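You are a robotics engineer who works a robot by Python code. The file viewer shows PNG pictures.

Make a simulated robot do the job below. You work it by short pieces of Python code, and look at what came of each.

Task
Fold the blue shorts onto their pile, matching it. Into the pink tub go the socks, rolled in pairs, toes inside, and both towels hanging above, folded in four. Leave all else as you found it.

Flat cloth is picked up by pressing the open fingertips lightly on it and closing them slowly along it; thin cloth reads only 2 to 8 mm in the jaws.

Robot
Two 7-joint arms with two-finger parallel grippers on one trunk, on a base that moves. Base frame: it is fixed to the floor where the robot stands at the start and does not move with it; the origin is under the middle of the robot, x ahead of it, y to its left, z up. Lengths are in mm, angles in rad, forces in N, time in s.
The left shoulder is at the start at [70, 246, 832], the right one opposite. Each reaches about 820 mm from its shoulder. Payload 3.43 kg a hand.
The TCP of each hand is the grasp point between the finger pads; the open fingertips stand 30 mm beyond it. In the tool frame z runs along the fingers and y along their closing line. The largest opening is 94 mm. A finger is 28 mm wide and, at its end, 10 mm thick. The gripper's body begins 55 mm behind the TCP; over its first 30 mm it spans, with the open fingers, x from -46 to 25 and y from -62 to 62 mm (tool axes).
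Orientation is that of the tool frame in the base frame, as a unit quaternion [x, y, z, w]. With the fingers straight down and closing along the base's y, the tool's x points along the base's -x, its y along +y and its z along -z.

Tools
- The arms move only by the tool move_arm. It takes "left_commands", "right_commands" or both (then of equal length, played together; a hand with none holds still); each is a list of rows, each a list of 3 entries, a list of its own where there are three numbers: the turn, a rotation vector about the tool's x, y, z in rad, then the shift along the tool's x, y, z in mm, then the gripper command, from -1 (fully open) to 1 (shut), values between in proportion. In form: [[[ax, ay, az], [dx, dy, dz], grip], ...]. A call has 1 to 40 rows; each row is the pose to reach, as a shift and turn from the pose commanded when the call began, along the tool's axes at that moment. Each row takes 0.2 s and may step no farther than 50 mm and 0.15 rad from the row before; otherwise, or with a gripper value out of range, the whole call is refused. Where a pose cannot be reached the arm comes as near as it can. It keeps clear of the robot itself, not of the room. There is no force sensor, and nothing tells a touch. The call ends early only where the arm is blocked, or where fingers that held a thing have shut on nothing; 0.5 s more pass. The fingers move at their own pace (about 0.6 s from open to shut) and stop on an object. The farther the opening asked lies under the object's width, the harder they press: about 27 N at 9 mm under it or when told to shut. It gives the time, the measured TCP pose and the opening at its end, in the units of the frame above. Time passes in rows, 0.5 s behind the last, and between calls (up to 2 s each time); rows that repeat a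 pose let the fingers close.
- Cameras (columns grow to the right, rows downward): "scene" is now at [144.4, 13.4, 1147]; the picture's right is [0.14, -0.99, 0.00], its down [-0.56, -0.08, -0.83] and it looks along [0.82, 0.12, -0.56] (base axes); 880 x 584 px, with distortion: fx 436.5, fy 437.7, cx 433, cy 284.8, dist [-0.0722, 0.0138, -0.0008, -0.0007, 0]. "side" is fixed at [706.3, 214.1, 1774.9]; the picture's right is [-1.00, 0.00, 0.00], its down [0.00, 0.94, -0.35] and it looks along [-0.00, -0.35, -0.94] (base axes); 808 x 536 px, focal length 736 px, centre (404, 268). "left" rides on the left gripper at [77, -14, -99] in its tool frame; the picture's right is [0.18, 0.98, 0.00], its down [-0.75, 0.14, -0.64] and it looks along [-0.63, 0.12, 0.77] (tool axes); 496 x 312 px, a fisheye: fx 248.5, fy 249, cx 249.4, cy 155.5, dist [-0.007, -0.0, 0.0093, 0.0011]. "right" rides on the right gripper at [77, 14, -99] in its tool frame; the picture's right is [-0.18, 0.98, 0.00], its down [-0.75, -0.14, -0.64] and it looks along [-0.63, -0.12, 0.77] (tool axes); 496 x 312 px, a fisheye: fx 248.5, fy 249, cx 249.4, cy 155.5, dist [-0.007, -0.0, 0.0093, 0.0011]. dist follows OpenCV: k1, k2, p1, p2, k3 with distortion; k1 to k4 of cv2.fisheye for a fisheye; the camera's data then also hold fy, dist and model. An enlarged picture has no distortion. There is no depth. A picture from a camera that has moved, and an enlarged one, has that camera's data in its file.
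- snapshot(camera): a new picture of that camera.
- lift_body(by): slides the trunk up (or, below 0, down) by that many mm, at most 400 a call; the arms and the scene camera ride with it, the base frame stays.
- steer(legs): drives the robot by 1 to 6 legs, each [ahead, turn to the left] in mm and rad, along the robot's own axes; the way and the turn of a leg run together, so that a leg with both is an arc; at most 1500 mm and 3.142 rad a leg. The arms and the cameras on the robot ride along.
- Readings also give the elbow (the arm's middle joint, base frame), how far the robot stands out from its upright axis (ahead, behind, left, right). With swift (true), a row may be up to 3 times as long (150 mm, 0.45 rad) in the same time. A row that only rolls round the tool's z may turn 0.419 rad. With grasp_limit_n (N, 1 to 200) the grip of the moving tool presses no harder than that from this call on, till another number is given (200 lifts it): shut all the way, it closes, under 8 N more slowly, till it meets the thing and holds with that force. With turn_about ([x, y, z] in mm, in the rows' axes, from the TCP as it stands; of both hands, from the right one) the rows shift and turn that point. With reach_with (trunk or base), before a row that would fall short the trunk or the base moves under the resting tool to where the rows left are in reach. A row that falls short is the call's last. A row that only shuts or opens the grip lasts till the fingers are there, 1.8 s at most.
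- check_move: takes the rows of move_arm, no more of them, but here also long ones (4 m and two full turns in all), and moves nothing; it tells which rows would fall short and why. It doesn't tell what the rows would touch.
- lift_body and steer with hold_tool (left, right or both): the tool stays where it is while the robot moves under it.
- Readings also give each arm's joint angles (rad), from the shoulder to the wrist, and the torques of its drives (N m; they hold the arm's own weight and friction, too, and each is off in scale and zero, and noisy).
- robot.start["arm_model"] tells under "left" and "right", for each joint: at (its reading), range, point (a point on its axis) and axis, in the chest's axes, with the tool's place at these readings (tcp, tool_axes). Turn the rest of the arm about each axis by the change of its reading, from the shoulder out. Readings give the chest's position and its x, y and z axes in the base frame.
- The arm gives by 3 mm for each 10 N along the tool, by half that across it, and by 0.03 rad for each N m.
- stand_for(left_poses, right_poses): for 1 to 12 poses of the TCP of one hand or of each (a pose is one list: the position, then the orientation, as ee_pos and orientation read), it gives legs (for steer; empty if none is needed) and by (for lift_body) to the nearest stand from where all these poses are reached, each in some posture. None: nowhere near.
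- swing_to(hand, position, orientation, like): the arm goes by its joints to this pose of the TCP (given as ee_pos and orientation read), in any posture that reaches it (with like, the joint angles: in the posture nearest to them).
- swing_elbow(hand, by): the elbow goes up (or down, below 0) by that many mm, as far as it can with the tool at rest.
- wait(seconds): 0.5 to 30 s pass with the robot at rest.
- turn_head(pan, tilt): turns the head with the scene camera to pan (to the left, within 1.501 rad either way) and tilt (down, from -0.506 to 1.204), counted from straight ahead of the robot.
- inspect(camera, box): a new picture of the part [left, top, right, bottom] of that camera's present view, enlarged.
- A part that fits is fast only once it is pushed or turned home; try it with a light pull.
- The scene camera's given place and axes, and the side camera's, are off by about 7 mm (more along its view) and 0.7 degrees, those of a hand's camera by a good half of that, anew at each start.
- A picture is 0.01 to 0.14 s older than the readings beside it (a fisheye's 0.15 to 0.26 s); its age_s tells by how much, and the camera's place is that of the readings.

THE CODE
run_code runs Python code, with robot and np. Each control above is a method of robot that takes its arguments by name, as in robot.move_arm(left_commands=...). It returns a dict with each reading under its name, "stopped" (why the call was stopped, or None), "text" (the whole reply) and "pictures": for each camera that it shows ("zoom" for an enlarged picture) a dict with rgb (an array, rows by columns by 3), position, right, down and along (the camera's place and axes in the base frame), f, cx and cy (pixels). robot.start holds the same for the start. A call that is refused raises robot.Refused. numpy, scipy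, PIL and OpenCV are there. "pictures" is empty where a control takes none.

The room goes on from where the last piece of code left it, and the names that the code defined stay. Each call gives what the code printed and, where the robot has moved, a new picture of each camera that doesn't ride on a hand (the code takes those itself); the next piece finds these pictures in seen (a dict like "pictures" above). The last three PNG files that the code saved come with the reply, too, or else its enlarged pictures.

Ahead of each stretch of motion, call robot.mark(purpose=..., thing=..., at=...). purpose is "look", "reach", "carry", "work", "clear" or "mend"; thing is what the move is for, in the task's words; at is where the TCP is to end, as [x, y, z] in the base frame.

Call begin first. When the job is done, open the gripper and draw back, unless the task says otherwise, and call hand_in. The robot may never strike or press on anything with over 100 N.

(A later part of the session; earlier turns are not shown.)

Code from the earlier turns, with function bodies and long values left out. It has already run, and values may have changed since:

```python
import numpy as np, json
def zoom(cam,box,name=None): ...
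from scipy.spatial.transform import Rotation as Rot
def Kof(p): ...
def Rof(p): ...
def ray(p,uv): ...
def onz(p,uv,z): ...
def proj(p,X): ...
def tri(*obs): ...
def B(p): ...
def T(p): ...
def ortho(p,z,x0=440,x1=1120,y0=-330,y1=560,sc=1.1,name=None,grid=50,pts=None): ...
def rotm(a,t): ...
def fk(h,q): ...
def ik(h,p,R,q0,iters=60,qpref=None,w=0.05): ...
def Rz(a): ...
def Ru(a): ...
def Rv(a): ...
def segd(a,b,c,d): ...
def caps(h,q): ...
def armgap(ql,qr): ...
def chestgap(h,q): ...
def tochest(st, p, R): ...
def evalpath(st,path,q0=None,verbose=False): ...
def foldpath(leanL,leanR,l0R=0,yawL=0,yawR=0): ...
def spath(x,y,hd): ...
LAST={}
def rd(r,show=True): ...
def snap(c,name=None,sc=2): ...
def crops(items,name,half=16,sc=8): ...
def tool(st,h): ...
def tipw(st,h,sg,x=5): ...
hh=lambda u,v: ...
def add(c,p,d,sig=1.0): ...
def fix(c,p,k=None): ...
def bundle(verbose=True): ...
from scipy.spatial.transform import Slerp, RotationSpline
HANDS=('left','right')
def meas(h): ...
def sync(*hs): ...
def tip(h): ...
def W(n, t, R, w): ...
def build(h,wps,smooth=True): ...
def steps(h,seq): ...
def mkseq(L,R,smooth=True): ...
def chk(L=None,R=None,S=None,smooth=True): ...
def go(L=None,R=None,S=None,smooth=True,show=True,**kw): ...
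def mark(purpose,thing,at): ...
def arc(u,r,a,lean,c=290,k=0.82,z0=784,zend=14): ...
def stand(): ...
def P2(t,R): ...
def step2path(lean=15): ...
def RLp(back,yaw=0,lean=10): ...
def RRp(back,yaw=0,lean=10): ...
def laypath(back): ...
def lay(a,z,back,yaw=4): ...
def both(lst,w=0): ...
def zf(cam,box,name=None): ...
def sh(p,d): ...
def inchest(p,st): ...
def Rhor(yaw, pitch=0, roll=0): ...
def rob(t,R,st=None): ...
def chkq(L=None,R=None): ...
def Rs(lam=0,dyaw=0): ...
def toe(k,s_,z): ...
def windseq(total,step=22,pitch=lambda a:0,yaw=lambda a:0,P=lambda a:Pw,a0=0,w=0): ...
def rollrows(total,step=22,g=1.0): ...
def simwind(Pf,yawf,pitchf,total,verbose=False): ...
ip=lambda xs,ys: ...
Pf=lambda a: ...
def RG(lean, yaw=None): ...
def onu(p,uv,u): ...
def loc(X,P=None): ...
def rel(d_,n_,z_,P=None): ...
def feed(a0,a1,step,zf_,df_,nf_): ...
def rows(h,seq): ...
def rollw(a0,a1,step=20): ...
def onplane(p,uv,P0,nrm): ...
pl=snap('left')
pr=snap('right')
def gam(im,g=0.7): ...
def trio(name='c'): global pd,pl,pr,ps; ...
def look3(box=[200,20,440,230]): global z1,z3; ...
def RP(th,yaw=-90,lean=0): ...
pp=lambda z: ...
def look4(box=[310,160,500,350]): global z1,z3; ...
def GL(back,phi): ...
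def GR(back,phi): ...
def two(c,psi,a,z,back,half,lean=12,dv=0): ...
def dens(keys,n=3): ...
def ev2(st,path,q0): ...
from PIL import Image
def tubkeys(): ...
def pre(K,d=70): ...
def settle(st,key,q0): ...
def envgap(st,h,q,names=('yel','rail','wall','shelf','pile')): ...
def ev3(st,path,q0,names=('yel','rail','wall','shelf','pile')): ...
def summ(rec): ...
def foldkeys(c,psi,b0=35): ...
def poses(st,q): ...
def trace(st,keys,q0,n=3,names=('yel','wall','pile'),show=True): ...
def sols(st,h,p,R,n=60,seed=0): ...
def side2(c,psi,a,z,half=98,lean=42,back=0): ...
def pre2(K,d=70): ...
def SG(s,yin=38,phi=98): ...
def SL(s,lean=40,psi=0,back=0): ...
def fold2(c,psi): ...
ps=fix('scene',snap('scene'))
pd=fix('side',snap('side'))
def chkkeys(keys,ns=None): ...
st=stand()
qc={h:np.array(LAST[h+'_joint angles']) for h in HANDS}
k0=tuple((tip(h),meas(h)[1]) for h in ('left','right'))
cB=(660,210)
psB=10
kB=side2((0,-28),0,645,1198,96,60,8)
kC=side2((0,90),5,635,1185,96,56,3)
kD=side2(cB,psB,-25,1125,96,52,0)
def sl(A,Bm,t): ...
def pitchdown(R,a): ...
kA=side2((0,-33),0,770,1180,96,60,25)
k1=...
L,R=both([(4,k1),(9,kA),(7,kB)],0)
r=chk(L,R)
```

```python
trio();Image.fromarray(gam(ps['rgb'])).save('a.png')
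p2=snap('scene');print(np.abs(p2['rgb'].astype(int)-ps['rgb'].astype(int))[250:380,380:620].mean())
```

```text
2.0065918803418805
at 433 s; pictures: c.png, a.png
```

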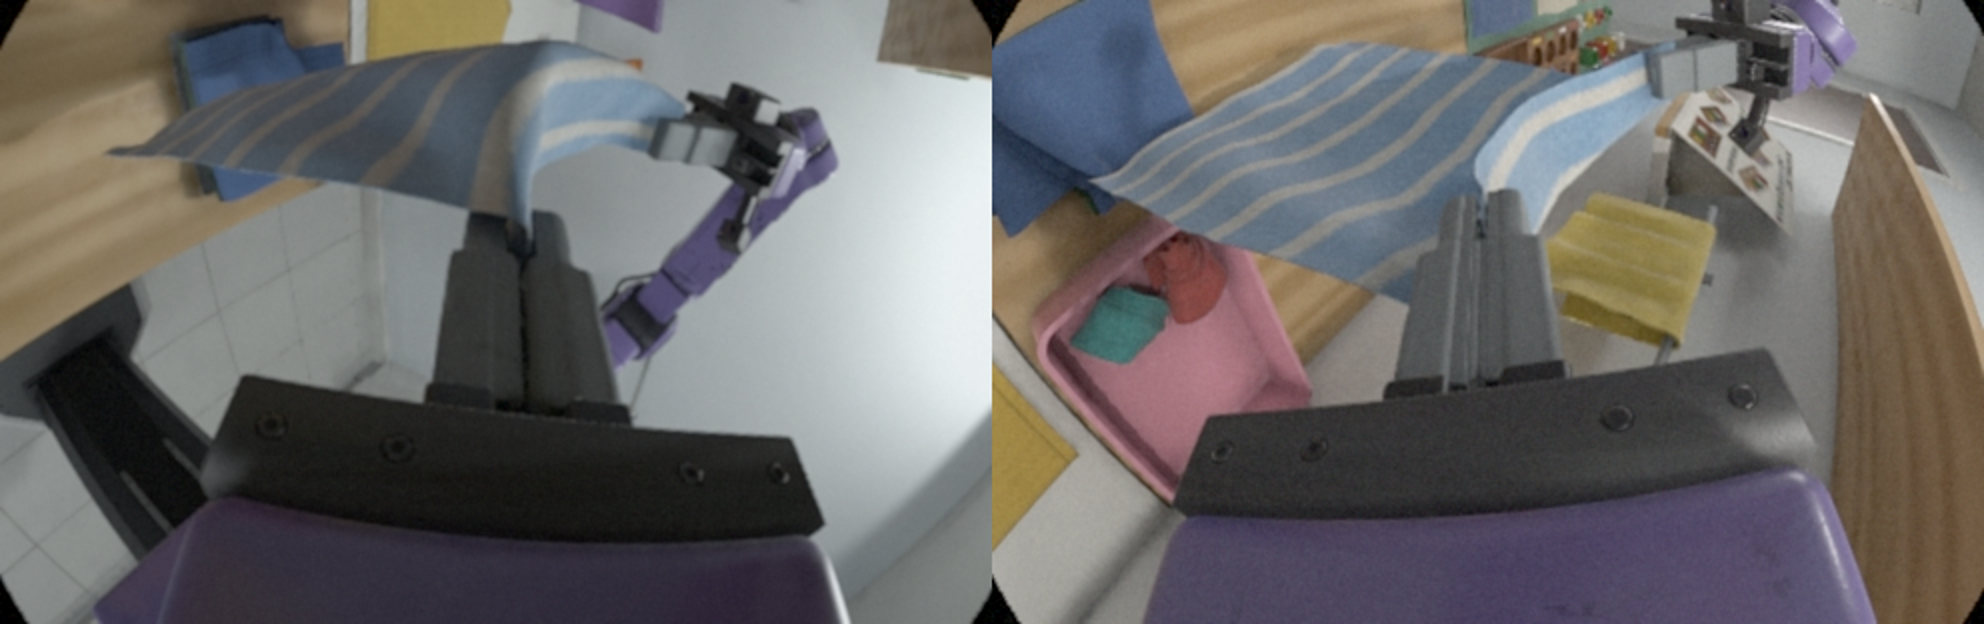

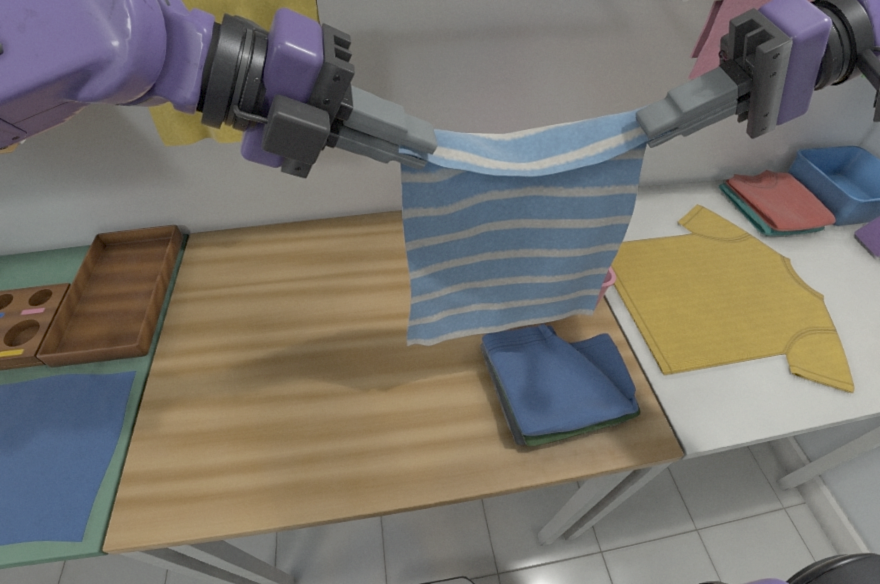

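```python
fl,fr,fs=fix('left',pl),fix('right',pr),fix('scene',ps)
for nm,obs in (('L',[(fl,hh(108,152)),(fr,hh(1319-992,45)),(fs,(407,345))]),('R',[(fr,hh(1094-992,180)),(fs,(594,312))])):
    X,e=tri(*obs);print(nm,T(X),e)
```

```text
L [645.05  89.99 902.2 ] [6.0, 7.9, 10.3]
R [ 647.99 -158.3   924.1 ] [0.0, 0.0]
at 433 s; pictures: none, as the robot has not moved
```

```python
cB=(655,210);psB=10
kC=side2((0,100),5,636,1165,96,56,3)
kD=side2(cB,psB,-22,1090,96,52,0)
kE=side2(cB,psB,22,1045,96,52,0)
kF=side2(cB,psB,150,922,96,48,0)
L,R=both([(6,kC),(6,kD),(4,kE),(9,kF)],0)
r=chk(L,R)
if 'every row' in r['text']:
    mark('work','blue striped towel',kF[1][0]);go(L,R);trio()
```

```text
{'left': (25, (np.float64(40.8), 0.024)), 'right': (25, (np.float64(40.9), 0.023))}
every row is in reach
t 441.2 stopped None base [225.1, 69.9, -0.275] chest [226.6, 70.9, 1102.2]
left tcp [782.3 352.9 941.5] tip [786.1 331.  921.4] open 6.2 q [1.87, 1.02, 1.06, 1.49, -0.24, -1.14, -2.59] elb [ 449.  602. 1141.]
right tcp [823.4 119.  941.7] tip [819.7 141.  921.7] open 1.8 q [1.78, 0.21, 0.97, 0.89, 0.21, -1.32, 0.39] elb [ 552. -161. 1146.]
 err left [ 0.1  0.4 -0.6] tq [13.34, -3.46, 9.41, -1.65, 0.49, 0.58, -0.04]
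 err right [ 0.1 -0.5 -0.4] tq [20.88, 0.92, 5.91, -5.69, 0.53, 0.32, 0.04]
at 441 s; pictures: scene, side, c.png
```

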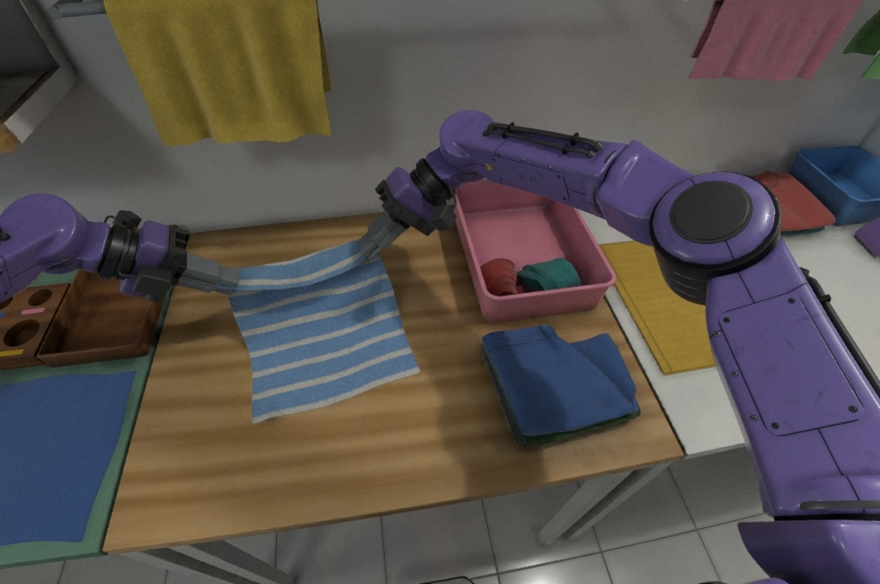

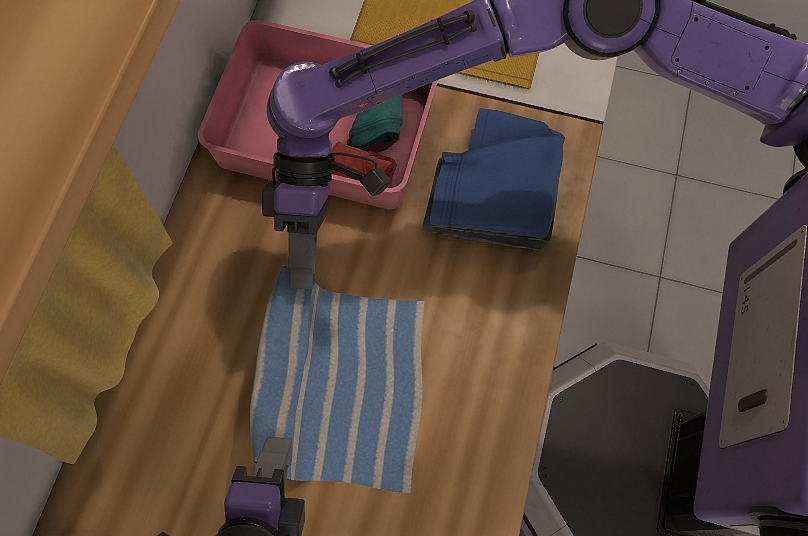

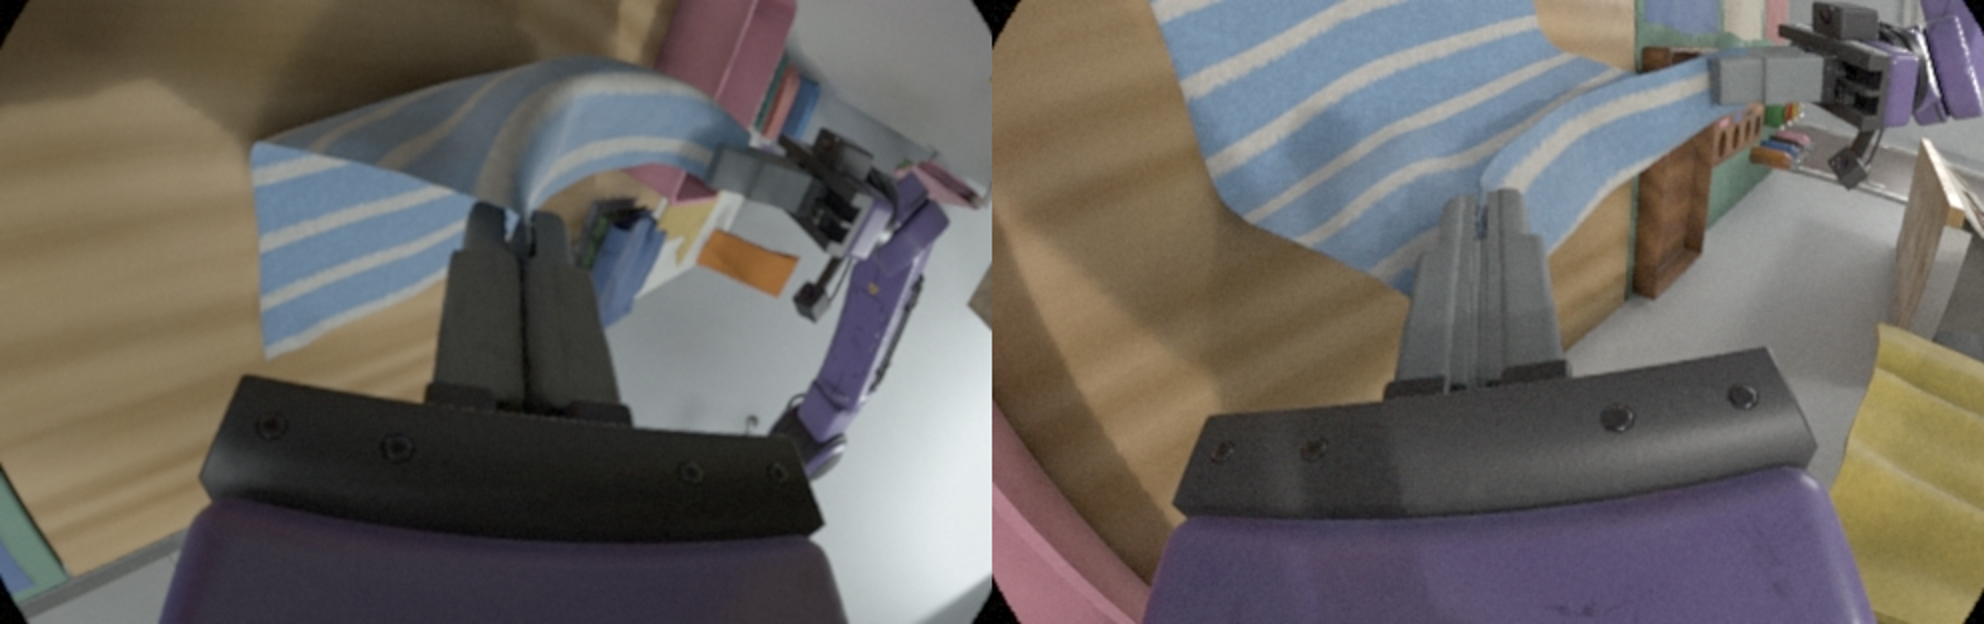

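```python
z1=zf('scene',(190,220,470,440));z2=zf('side',(210,250,470,520))
fs,fd=fix('scene',snap('scene')),fix('side',snap('side'))
a=ortho(fs,783,600,900,40,400,2.4,'a');b=ortho(fd,783,600,900,40,400,2.4,'b')
print(T(onz(fs,np.array([[253.,422],[419.5,372]]),783)),T(onz(fd,np.array([[410.5,493],[423.5,301]]),783)))
print(T(onz(fix('left',pl),np.array(hh(268,359)),783)))
```

```text
[[634.38 335.3  783.  ]
 [677.64  80.52 783.  ]] [[634.12 336.11 783.  ]
 [680.46  79.61 783.  ]]
[631.79 333.3  783.  ]
at 441 s; pictures: a.png, b.png
```

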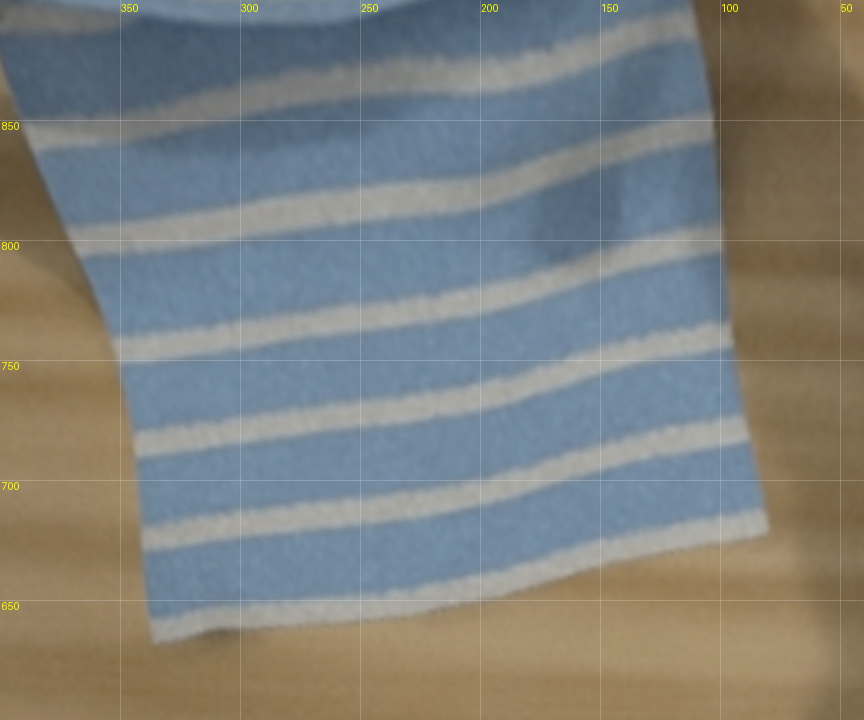

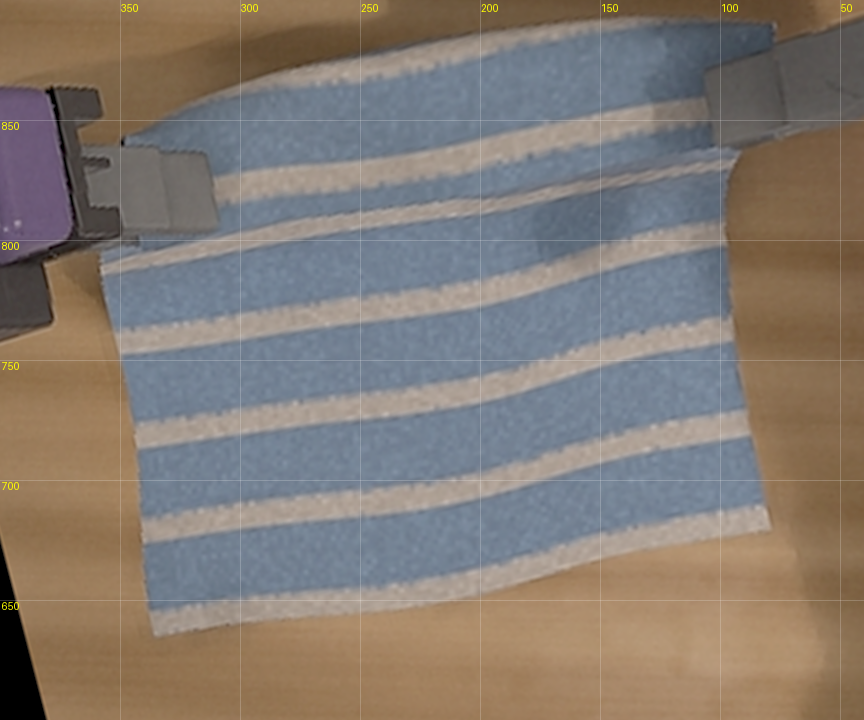

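```python
cB=(656.5,207.8);psB=10
def side3(c,psi,a,z,hl,hr,lean=42,back=0):
    Q=Rz(psi);c=np.array([c[0],c[1],0.])
    return ((c+Q@[a,hl,z],SL(1,lean,psi,back)),(c+Q@[a,-hr,z],SL(-1,lean,psi,back)))
ks=[(4,side3(cB,psB,108,905,97,101,46)),(4,side3(cB,psB,55,858,99,105,44)),(6,side3(cB,psB,14,796,101,107,42))]
L,R=both(ks,0)
r=chk(L,R)
if 'every row' in r['text']:
    mark('work','blue striped towel',ks[-1][1][1][0]);go(L,R);trio()
    fs,fd=fix('scene',ps),fix('side',pd);a=ortho(fs,785,600,900,40,400,2.4,'a');b=ortho(fd,785,600,900,40,400,2.4,'b')
```

```text
{'left': (14, (np.float64(19.4), 0.009)), 'right': (14, (np.float64(19.4), 0.009))}
every row is in reach
t 444.8 stopped None base [225.1, 69.9, -0.275] chest [227.0, 70.8, 1101.8]
left tcp [649.7 329.  817.9] tip [653.3 309.2 795.7] open 6.2 q [1.86, 1.24, 0.82, 2.0, -0.74, -0.71, -2.56] elb [ 393.  638. 1115.]
right tcp [692.8  85.1 817.7] tip [689.3 104.9 795.4] open 1.8 q [1.84, 0.48, 0.78, 1.61, -0.11, -0.73, 0.18] elb [ 528. -239. 1154.]
 err left [ 0.5 -0.4 -0.4] tq [8.96, -3.0, 7.94, 0.5, 0.19, 0.45, 0.02]
 err right [ 0.5  0.  -0.6] tq [17.54, 0.6, 6.64, -4.14, 0.11, 0.14, 0.14]
at 445 s; pictures: scene, side, c.png, a.png, b.png
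```

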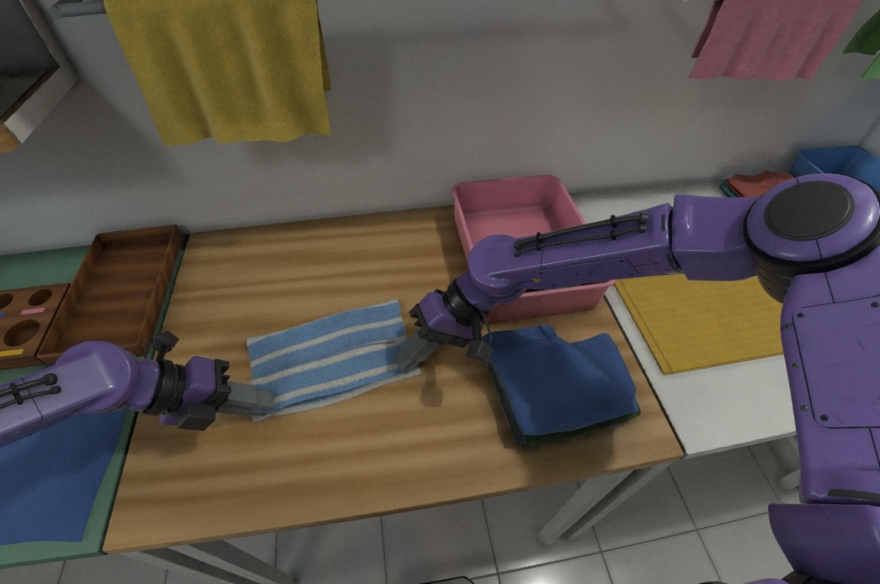

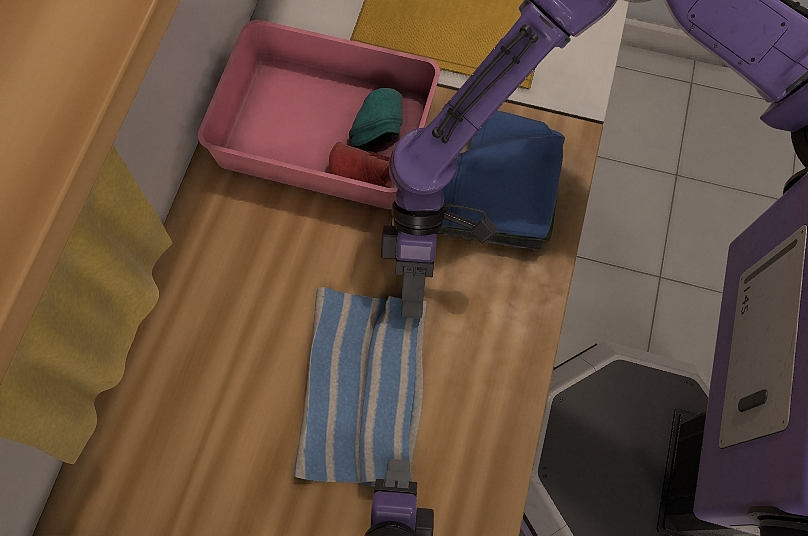

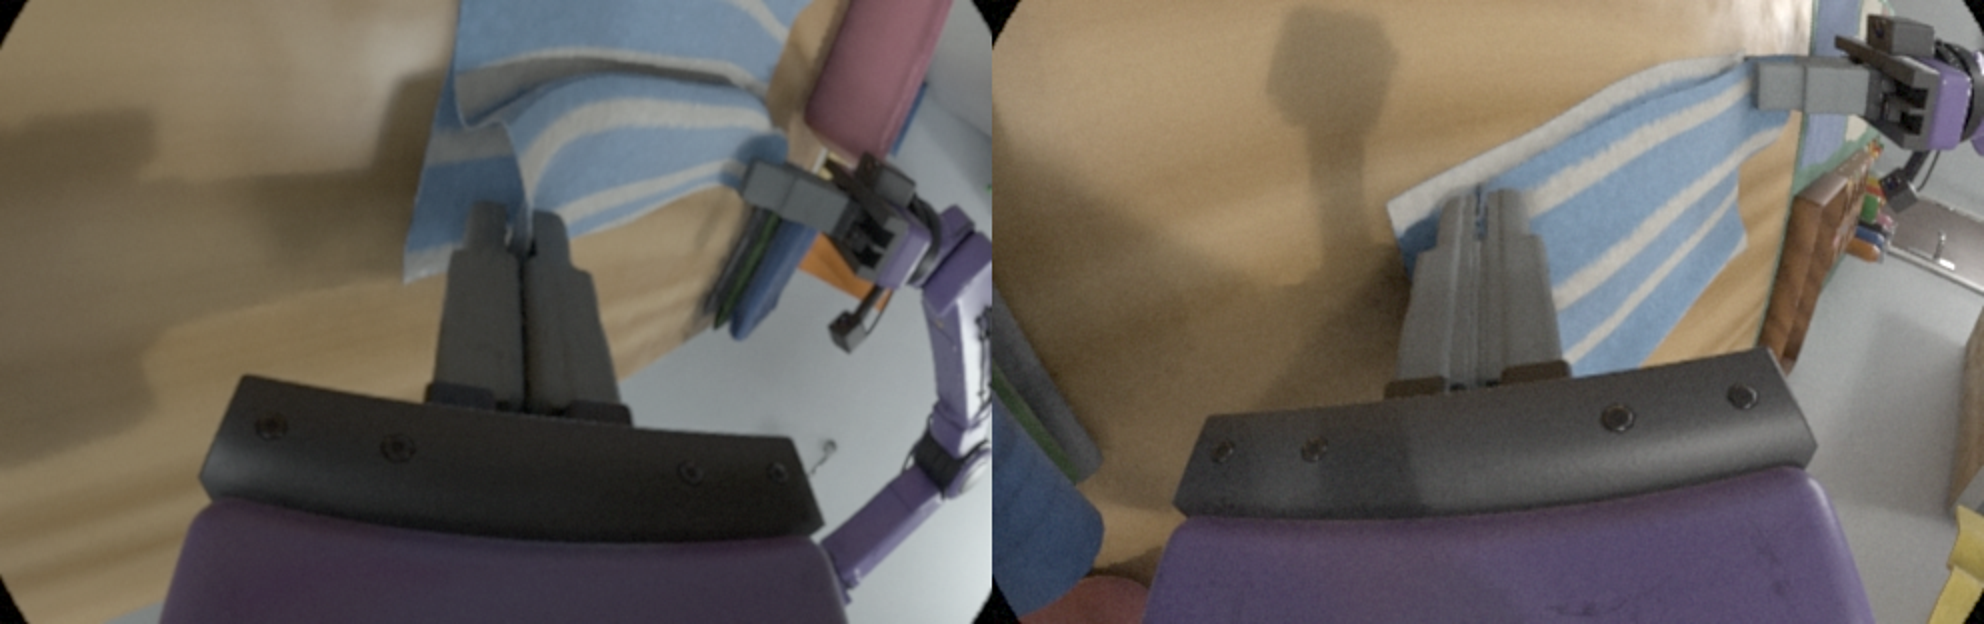

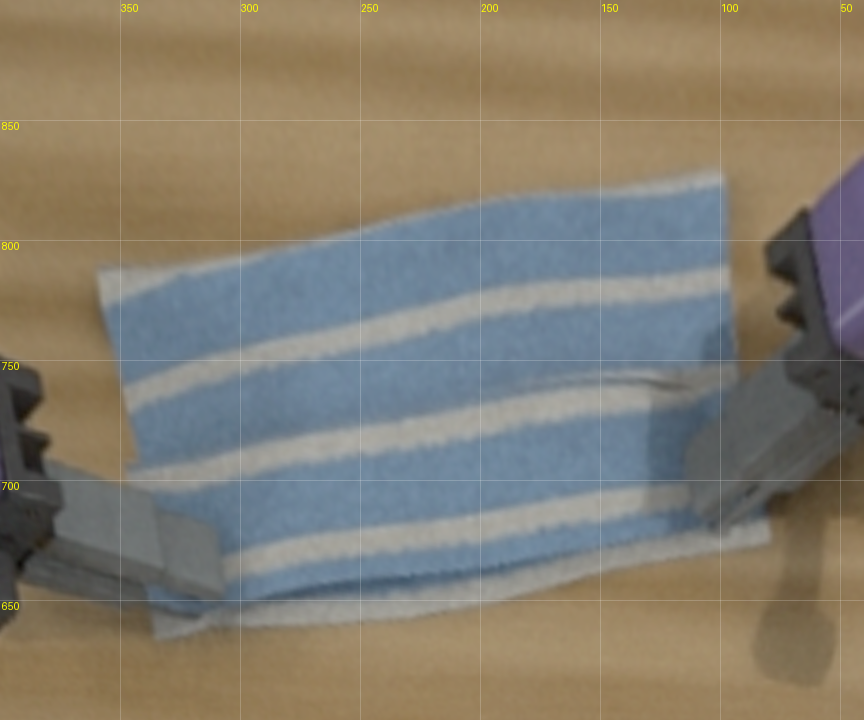

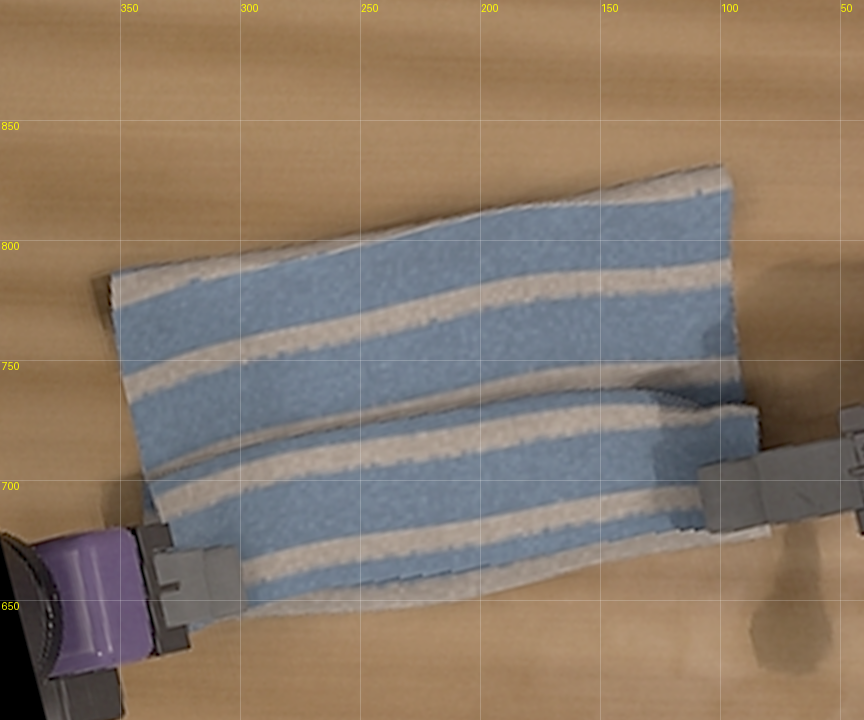

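```python
ks=[(4,side3(cB,psB,70,870,100,106,44)),(5,side3(cB,psB,160,895,100,106,44)),(5,side3(cB,psB,112,828,101,107,43)),(7,side3(cB,psB,12,797,102,108,42))]
L,R=both(ks,0)
r=chk(L,R)
if 'every row' in r['text']:
    mark('mend','blue striped towel',ks[-1][1][1][0]);go(L,R);trio()
    fs,fd=fix('scene',ps),fix('side',pd);a=ortho(fs,785,600,900,40,400,2.4,'a');b=ortho(fd,785,600,900,40,400,2.4,'b')
```

```text
{'left': (21, (np.float64(26.8), 0.009)), 'right': (21, (np.float64(26.8), 0.009))}
every row is in reach
t 452.3 stopped None base [225.1, 69.9, -0.275] chest [227.4, 70.8, 1102.0]
left tcp [647.7 330.  819.1] tip [651.3 310.3 796.8] open 6.2 q [1.88, 1.25, 0.8, 2.01, -0.76, -0.7, -2.55] elb [ 390.  639. 1115.]
right tcp [690.9  84.1 818.8] tip [687.5 103.8 796.4] open 1.8 q [1.86, 0.48, 0.77, 1.62, -0.1, -0.71, 0.17] elb [ 527. -239. 1158.]
 err left [ 0.6 -0.1 -0.2] tq [9.33, -2.73, 8.01, -0.01, 0.18, 0.22, 0.03]
 err right [ 0.4  0.3 -0.5] tq [16.82, 1.01, 6.27, -5.15, 0.12, -0.03, 0.12]
at 453 s; pictures: scene, side, c.png, a.png, b.png
```

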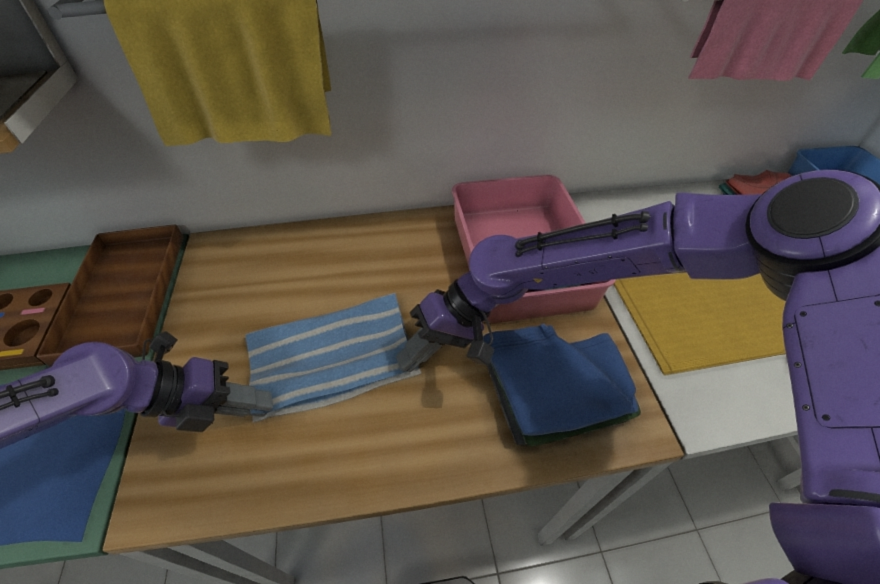

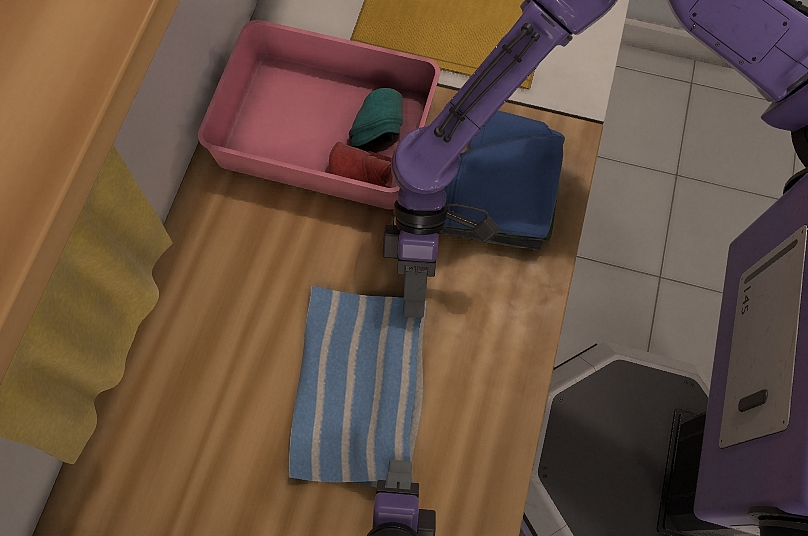

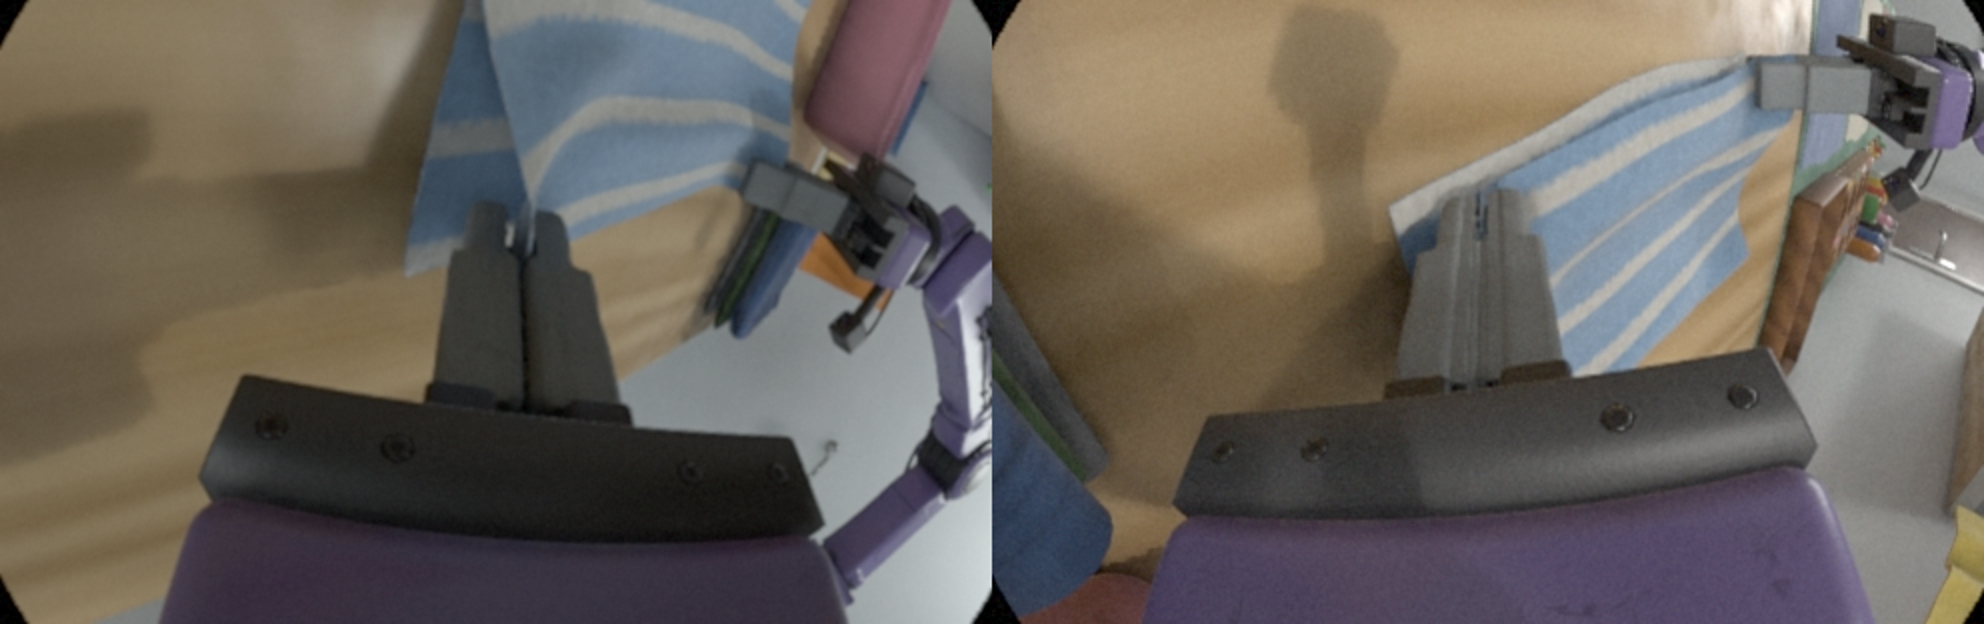

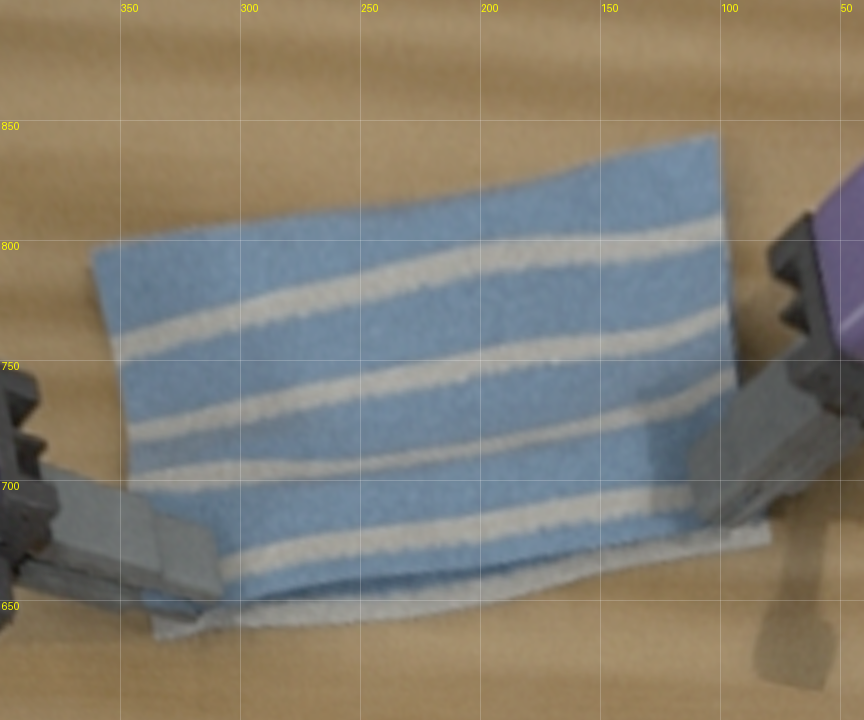

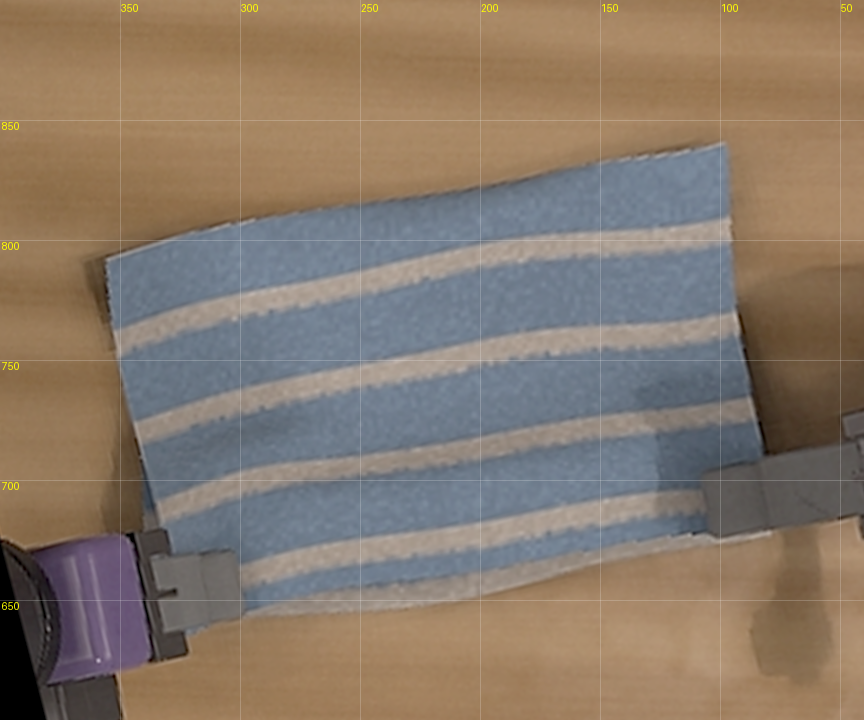

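```python
n0=np.array([656.5,207.8]);f0=np.array([817,228.5]);mB=(n0+f0)/2;yB=np.degrees(np.arctan2(*(f0-n0)[::-1]))
ka=side3(cB,psB,12,800,103,109,42);kb=side3(cB,psB,12,822,138,138,40);kc=side3(cB,psB,20,860,128,128,30)
kd=two(mB,yB-90,0,828,0,63,9)
L=[W(2,*ka[0],18),W(4,*kb[0],18),W(3,*kc[0],24),W(9,*kd[0],34)]
R=[W(2,*ka[1],18),W(4,*kb[1],18),W(3,*kc[1],24),W(9,*kd[1],34)]
qc={h:np.array(LAST[h+'_joint angles']) for h in HANDS};k0=tuple((tip(h),meas(h)[1]) for h in ('left','right'))
o=trace(stand(),[k0,kb,kc,kd,two(mB,yB-90,0,784,0,63,9)],qc,3,('yel','wall','pile','nsh'))
r=chk(L,R)
if 'every row' in r['text']:
    mark('clear','blue striped towel',kc[1][0]);go(L,R);trio()
    fs,fd=fix('scene',ps),fix('side',pd);a=ortho(fs,785,600,900,40,400,2.4,'a');b=ortho(fd,785,600,900,40,400,2.4,'b')
```

```text
[0, 0, 195, 220, 1114, 1] [1.9, 1.3, 0.8, 2.0, -0.8, -0.8, -2.5] [1.9, 0.5, 0.8, 1.6, -0.1, -0.7, 0.2]
[0, 0, 217, 220, 1113, 5] [1.9, 1.3, 0.8, 2.0, -0.8, -0.8, -2.5] [1.9, 0.5, 0.7, 1.7, -0.1, -0.8, 0.2]
[0, 0, 239, 221, 1111, 13] [2.0, 1.4, 0.8, 2.0, -0.8, -0.9, -2.5] [2.0, 0.5, 0.7, 1.7, -0.1, -0.8, 0.2]
[0, 0, 231, 212, 1117, 32] [2.0, 1.4, 0.8, 2.1, -0.8, -1.0, -2.3] [2.0, 0.5, 0.7, 1.7, -0.1, -0.8, 0.3]
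[0, 0, 224, 201, 1124, 51] [2.0, 1.3, 0.9, 2.1, -0.9, -1.0, -2.2] [2.1, 0.4, 0.7, 1.7, -0.1, -0.8, 0.4]
[0, 0, 216, 190, 1133, 70] [2.1, 1.3, 0.9, 2.1, -0.9, -1.1, -2.1] [2.1, 0.4, 0.7, 1.7, -0.1, -0.8, 0.4]
[0, 0, 101, 151, 1168, 97] [2.0, 0.9, 0.9, 1.8, -0.8, -1.1, -2.0] [2.2, 0.1, 0.6, 1.7, -0.2, -0.7, 0.6]
[0, 0, 20, 105, 1174, 104] [1.9, 0.6, 0.9, 1.5, -0.6, -1.3, -1.9] [2.3, -0.2, 0.6, 1.6, -0.2, -0.7, 0.8]
[0, 0, 25, 69, 1144, 47] [1.8, 0.2, 0.9, 1.0, -0.5, -1.6, -1.9] [2.3, -0.4, 0.7, 1.5, -0.4, -0.8, 1.2]
[0, 0, 26, 76, 1136, 48] [1.7, 0.2, 0.9, 1.0, -0.5, -1.6, -1.9] [2.2, -0.4, 0.7, 1.5, -0.4, -0.8, 1.2]
[0, 0, 26, 83, 1127, 51] [1.7, 0.2, 0.9, 1.0, -0.5, -1.6, -2.0] [2.2, -0.4, 0.7, 1.5, -0.5, -0.8, 1.3]
[0, 0, 27, 89, 1118, 56] [1.7, 0.2, 0.9, 0.9, -0.5, -1.5, -2.0] [2.1, -0.4, 0.7, 1.5, -0.6, -0.8, 1.3]
{'left': (18, (np.float64(34.2), 0.061)), 'right': (18, (np.float64(25.2), 0.061))}
every row is in reach
t 460.2 stopped None base [225.1, 69.9, -0.275] chest [227.4, 70.9, 1101.3]
left tcp [804.2 227.1 857. ] tip [799.5 226.6 827.4] open 32.5 q [1.79, 0.18, 0.91, 0.97, -0.43, -1.59, -1.94] elb [ 561.  398. 1147.]
right tcp [670.2 209.4 856.2] tip [674.9 210.  826.6] open 35.1 q [2.15, -0.22, 0.81, 1.5, -0.66, -0.96, 1.41] elb [ 512.  -39. 1236.]
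 err left [ 0.4  0.3 -0.6] tq [18.43, 0.1, 6.32, -3.88, 0.01, 0.18, -0.02]
 err right [ 0.6 -0.1 -1.4] tq [15.41, 5.61, 4.58, -6.63, -0.18, 0.09, 0.02]
at 460 s; pictures: scene, side, c.png, a.png, b.png
```

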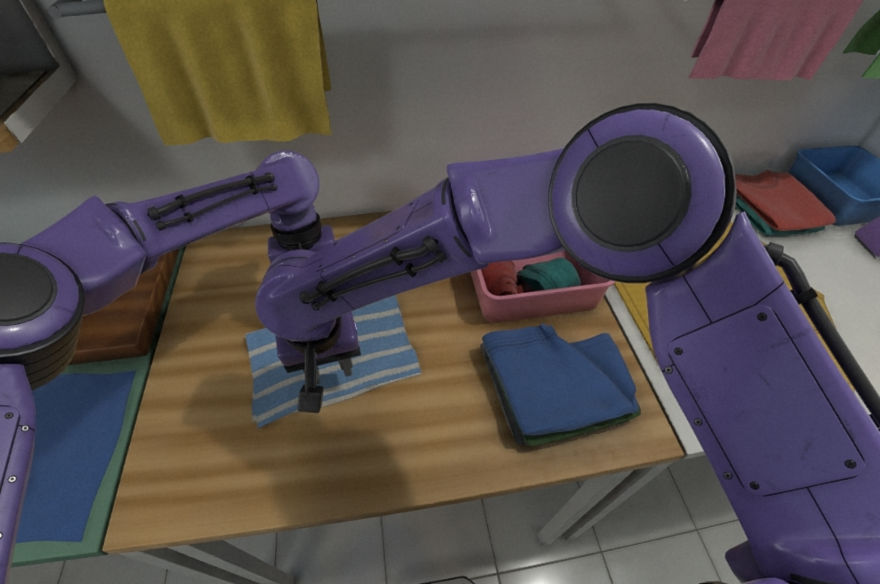

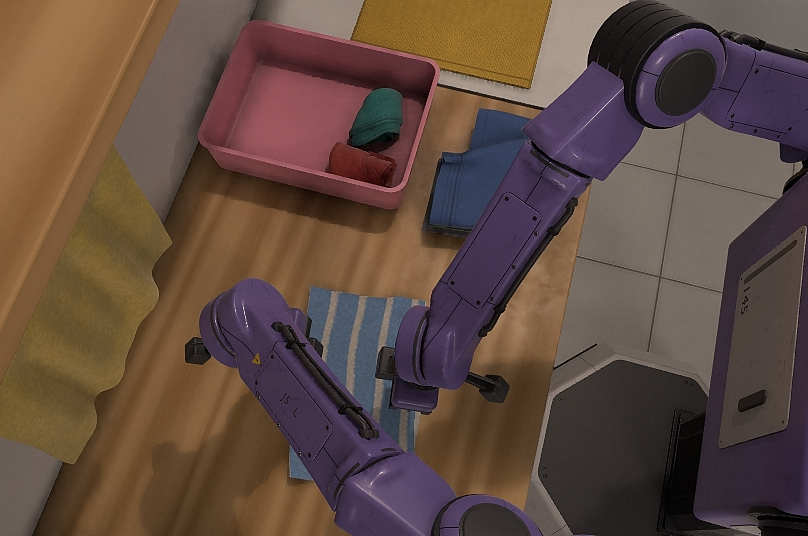

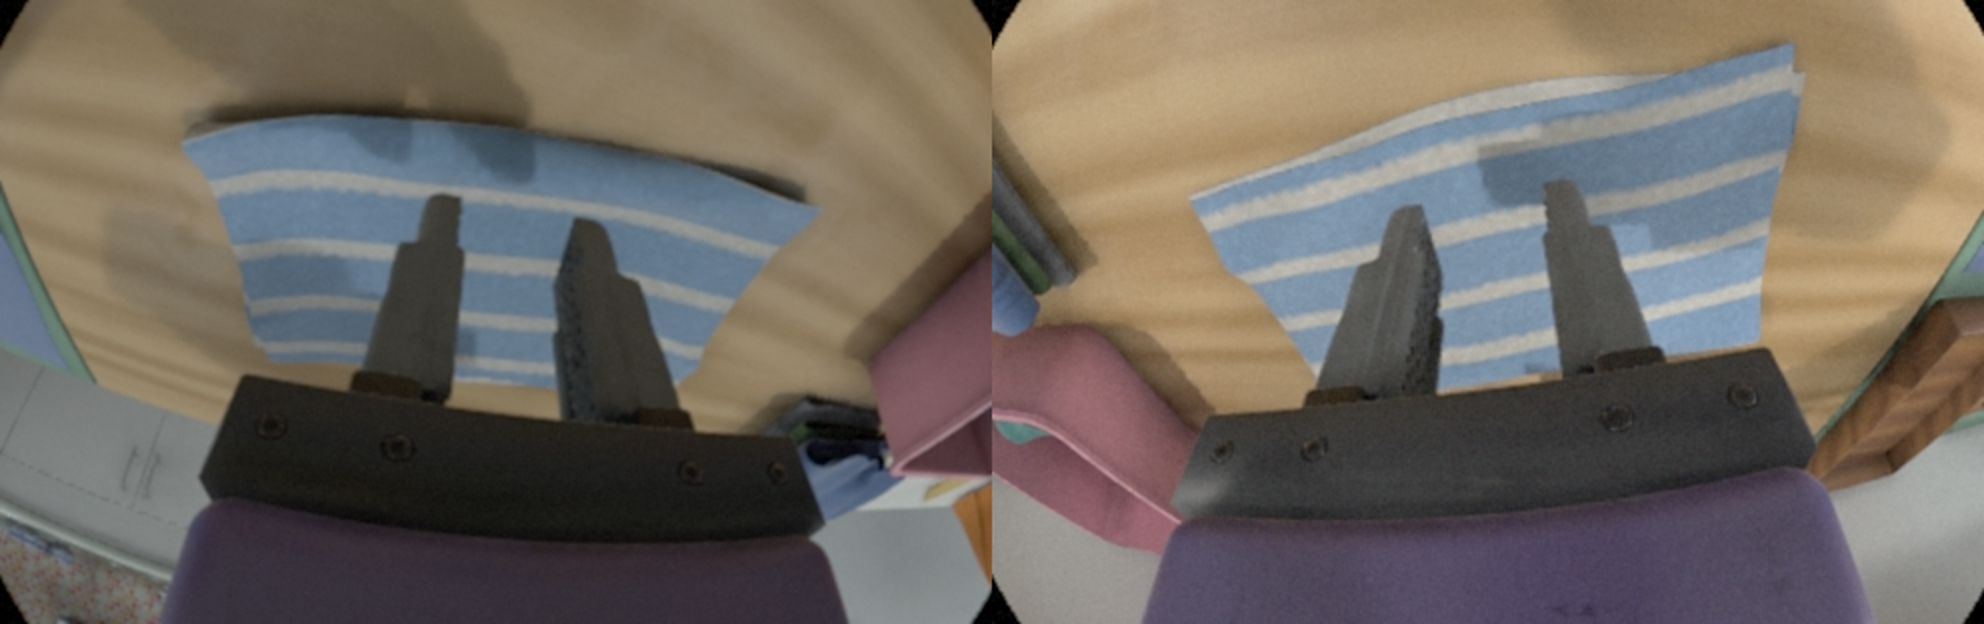

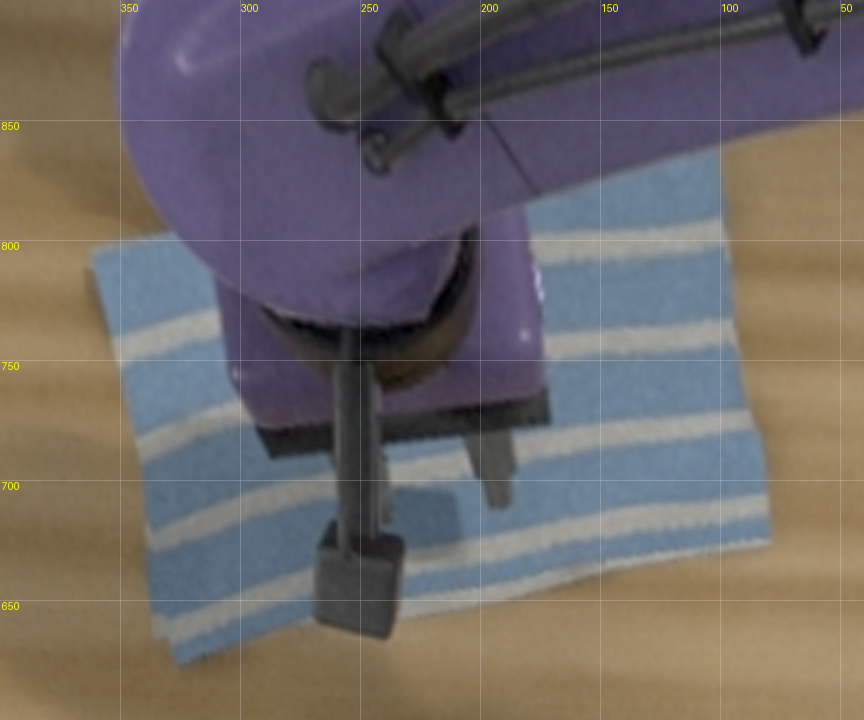

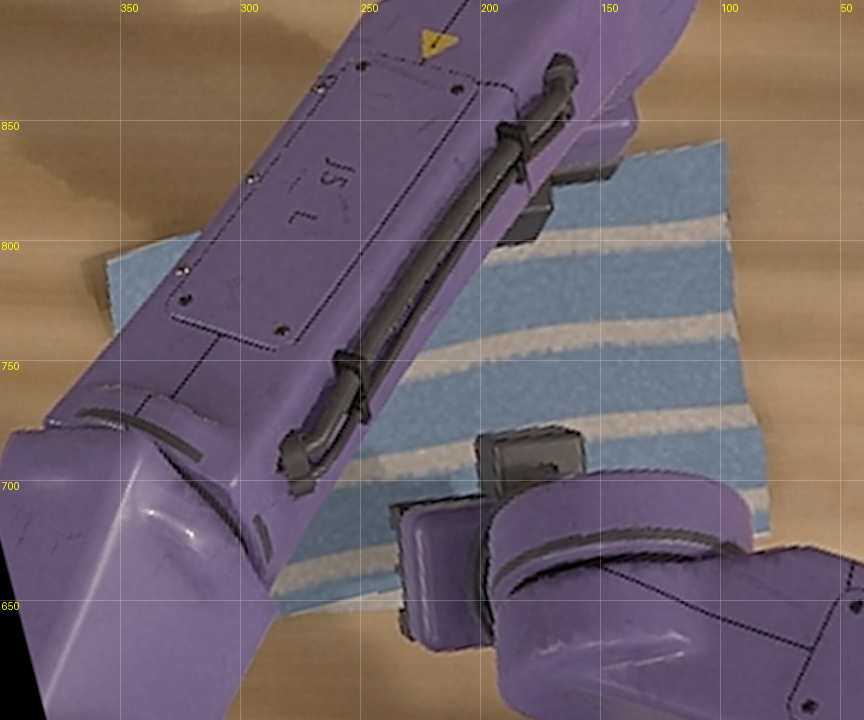

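```python
fl,fr=fix('left',pl),fix('right',pr)
print(T(onz(fl,np.array([hh(184,143),hh(820,210),hh(480,121)]),790)).round(1))
print(T(onz(fr,np.array([hh(1192-992,199),hh(1804-992,73),hh(1793-992,44),hh(1500-992,88),hh(1505-992,110)]),783)).round(1))
```

```text
[[778.2 357.4 790. ]
 [834.5  97.7 790. ]
 [815.9 242.8 790. ]]
[[676.8  80.8 783. ]
 [635.9 333.7 783. ]
 [624.7 325.4 783. ]
 [646.7 216.3 783. ]
 [655.5 217.6 783. ]]
at 460 s; pictures: none, as the robot has not moved
```

```python
mB=np.array([738,217.8]);yB=7.6
kp=two(mB,yB-90,0,783.0,0,62.5,9)
L=[W(4,*kp[0],34),W(1,*kp[0],34),W(7,*kp[0],0),W(1,*kp[0],0)]
R=[W(4,*kp[1],34),W(1,*kp[1],34),W(7,*kp[1],0),W(1,*kp[1],0)]
r=chk(L,R)
if 'every row' in r['text']:
    mark('reach','blue striped towel',kp[1][0]);go(L,R);trio()
```

```text
{'left': (13, (np.float64(18.4), 0.001)), 'right': (13, (np.float64(18.4), 0.001))}
every row is in reach
t 478.6 stopped None base [225.1, 69.9, -0.275] chest [226.2, 70.9, 1101.3]
left tcp [804.9 226.7 813. ] tip [800.1 226.2 783.4] open 2.6 q [1.7, 0.15, 0.89, 0.91, -0.47, -1.52, -2.0] elb [ 564.  388. 1120.]
right tcp [672.5 208.9 813.9] tip [677.2 209.6 784.3] open 2.0 q [2.03, -0.24, 0.78, 1.45, -0.78, -0.92, 1.44] elb [ 526.  -35. 1205.]
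 err left [ 0.3 -0.   0.4] tq [16.86, -0.95, 5.67, -4.3, 0.02, 0.21, -0.03]
 err right [1.1 0.  1.3] tq [13.28, 3.31, 4.1, -5.37, 0.01, 0.1, 0.06]
at 479 s; pictures: scene, side, c.png
```

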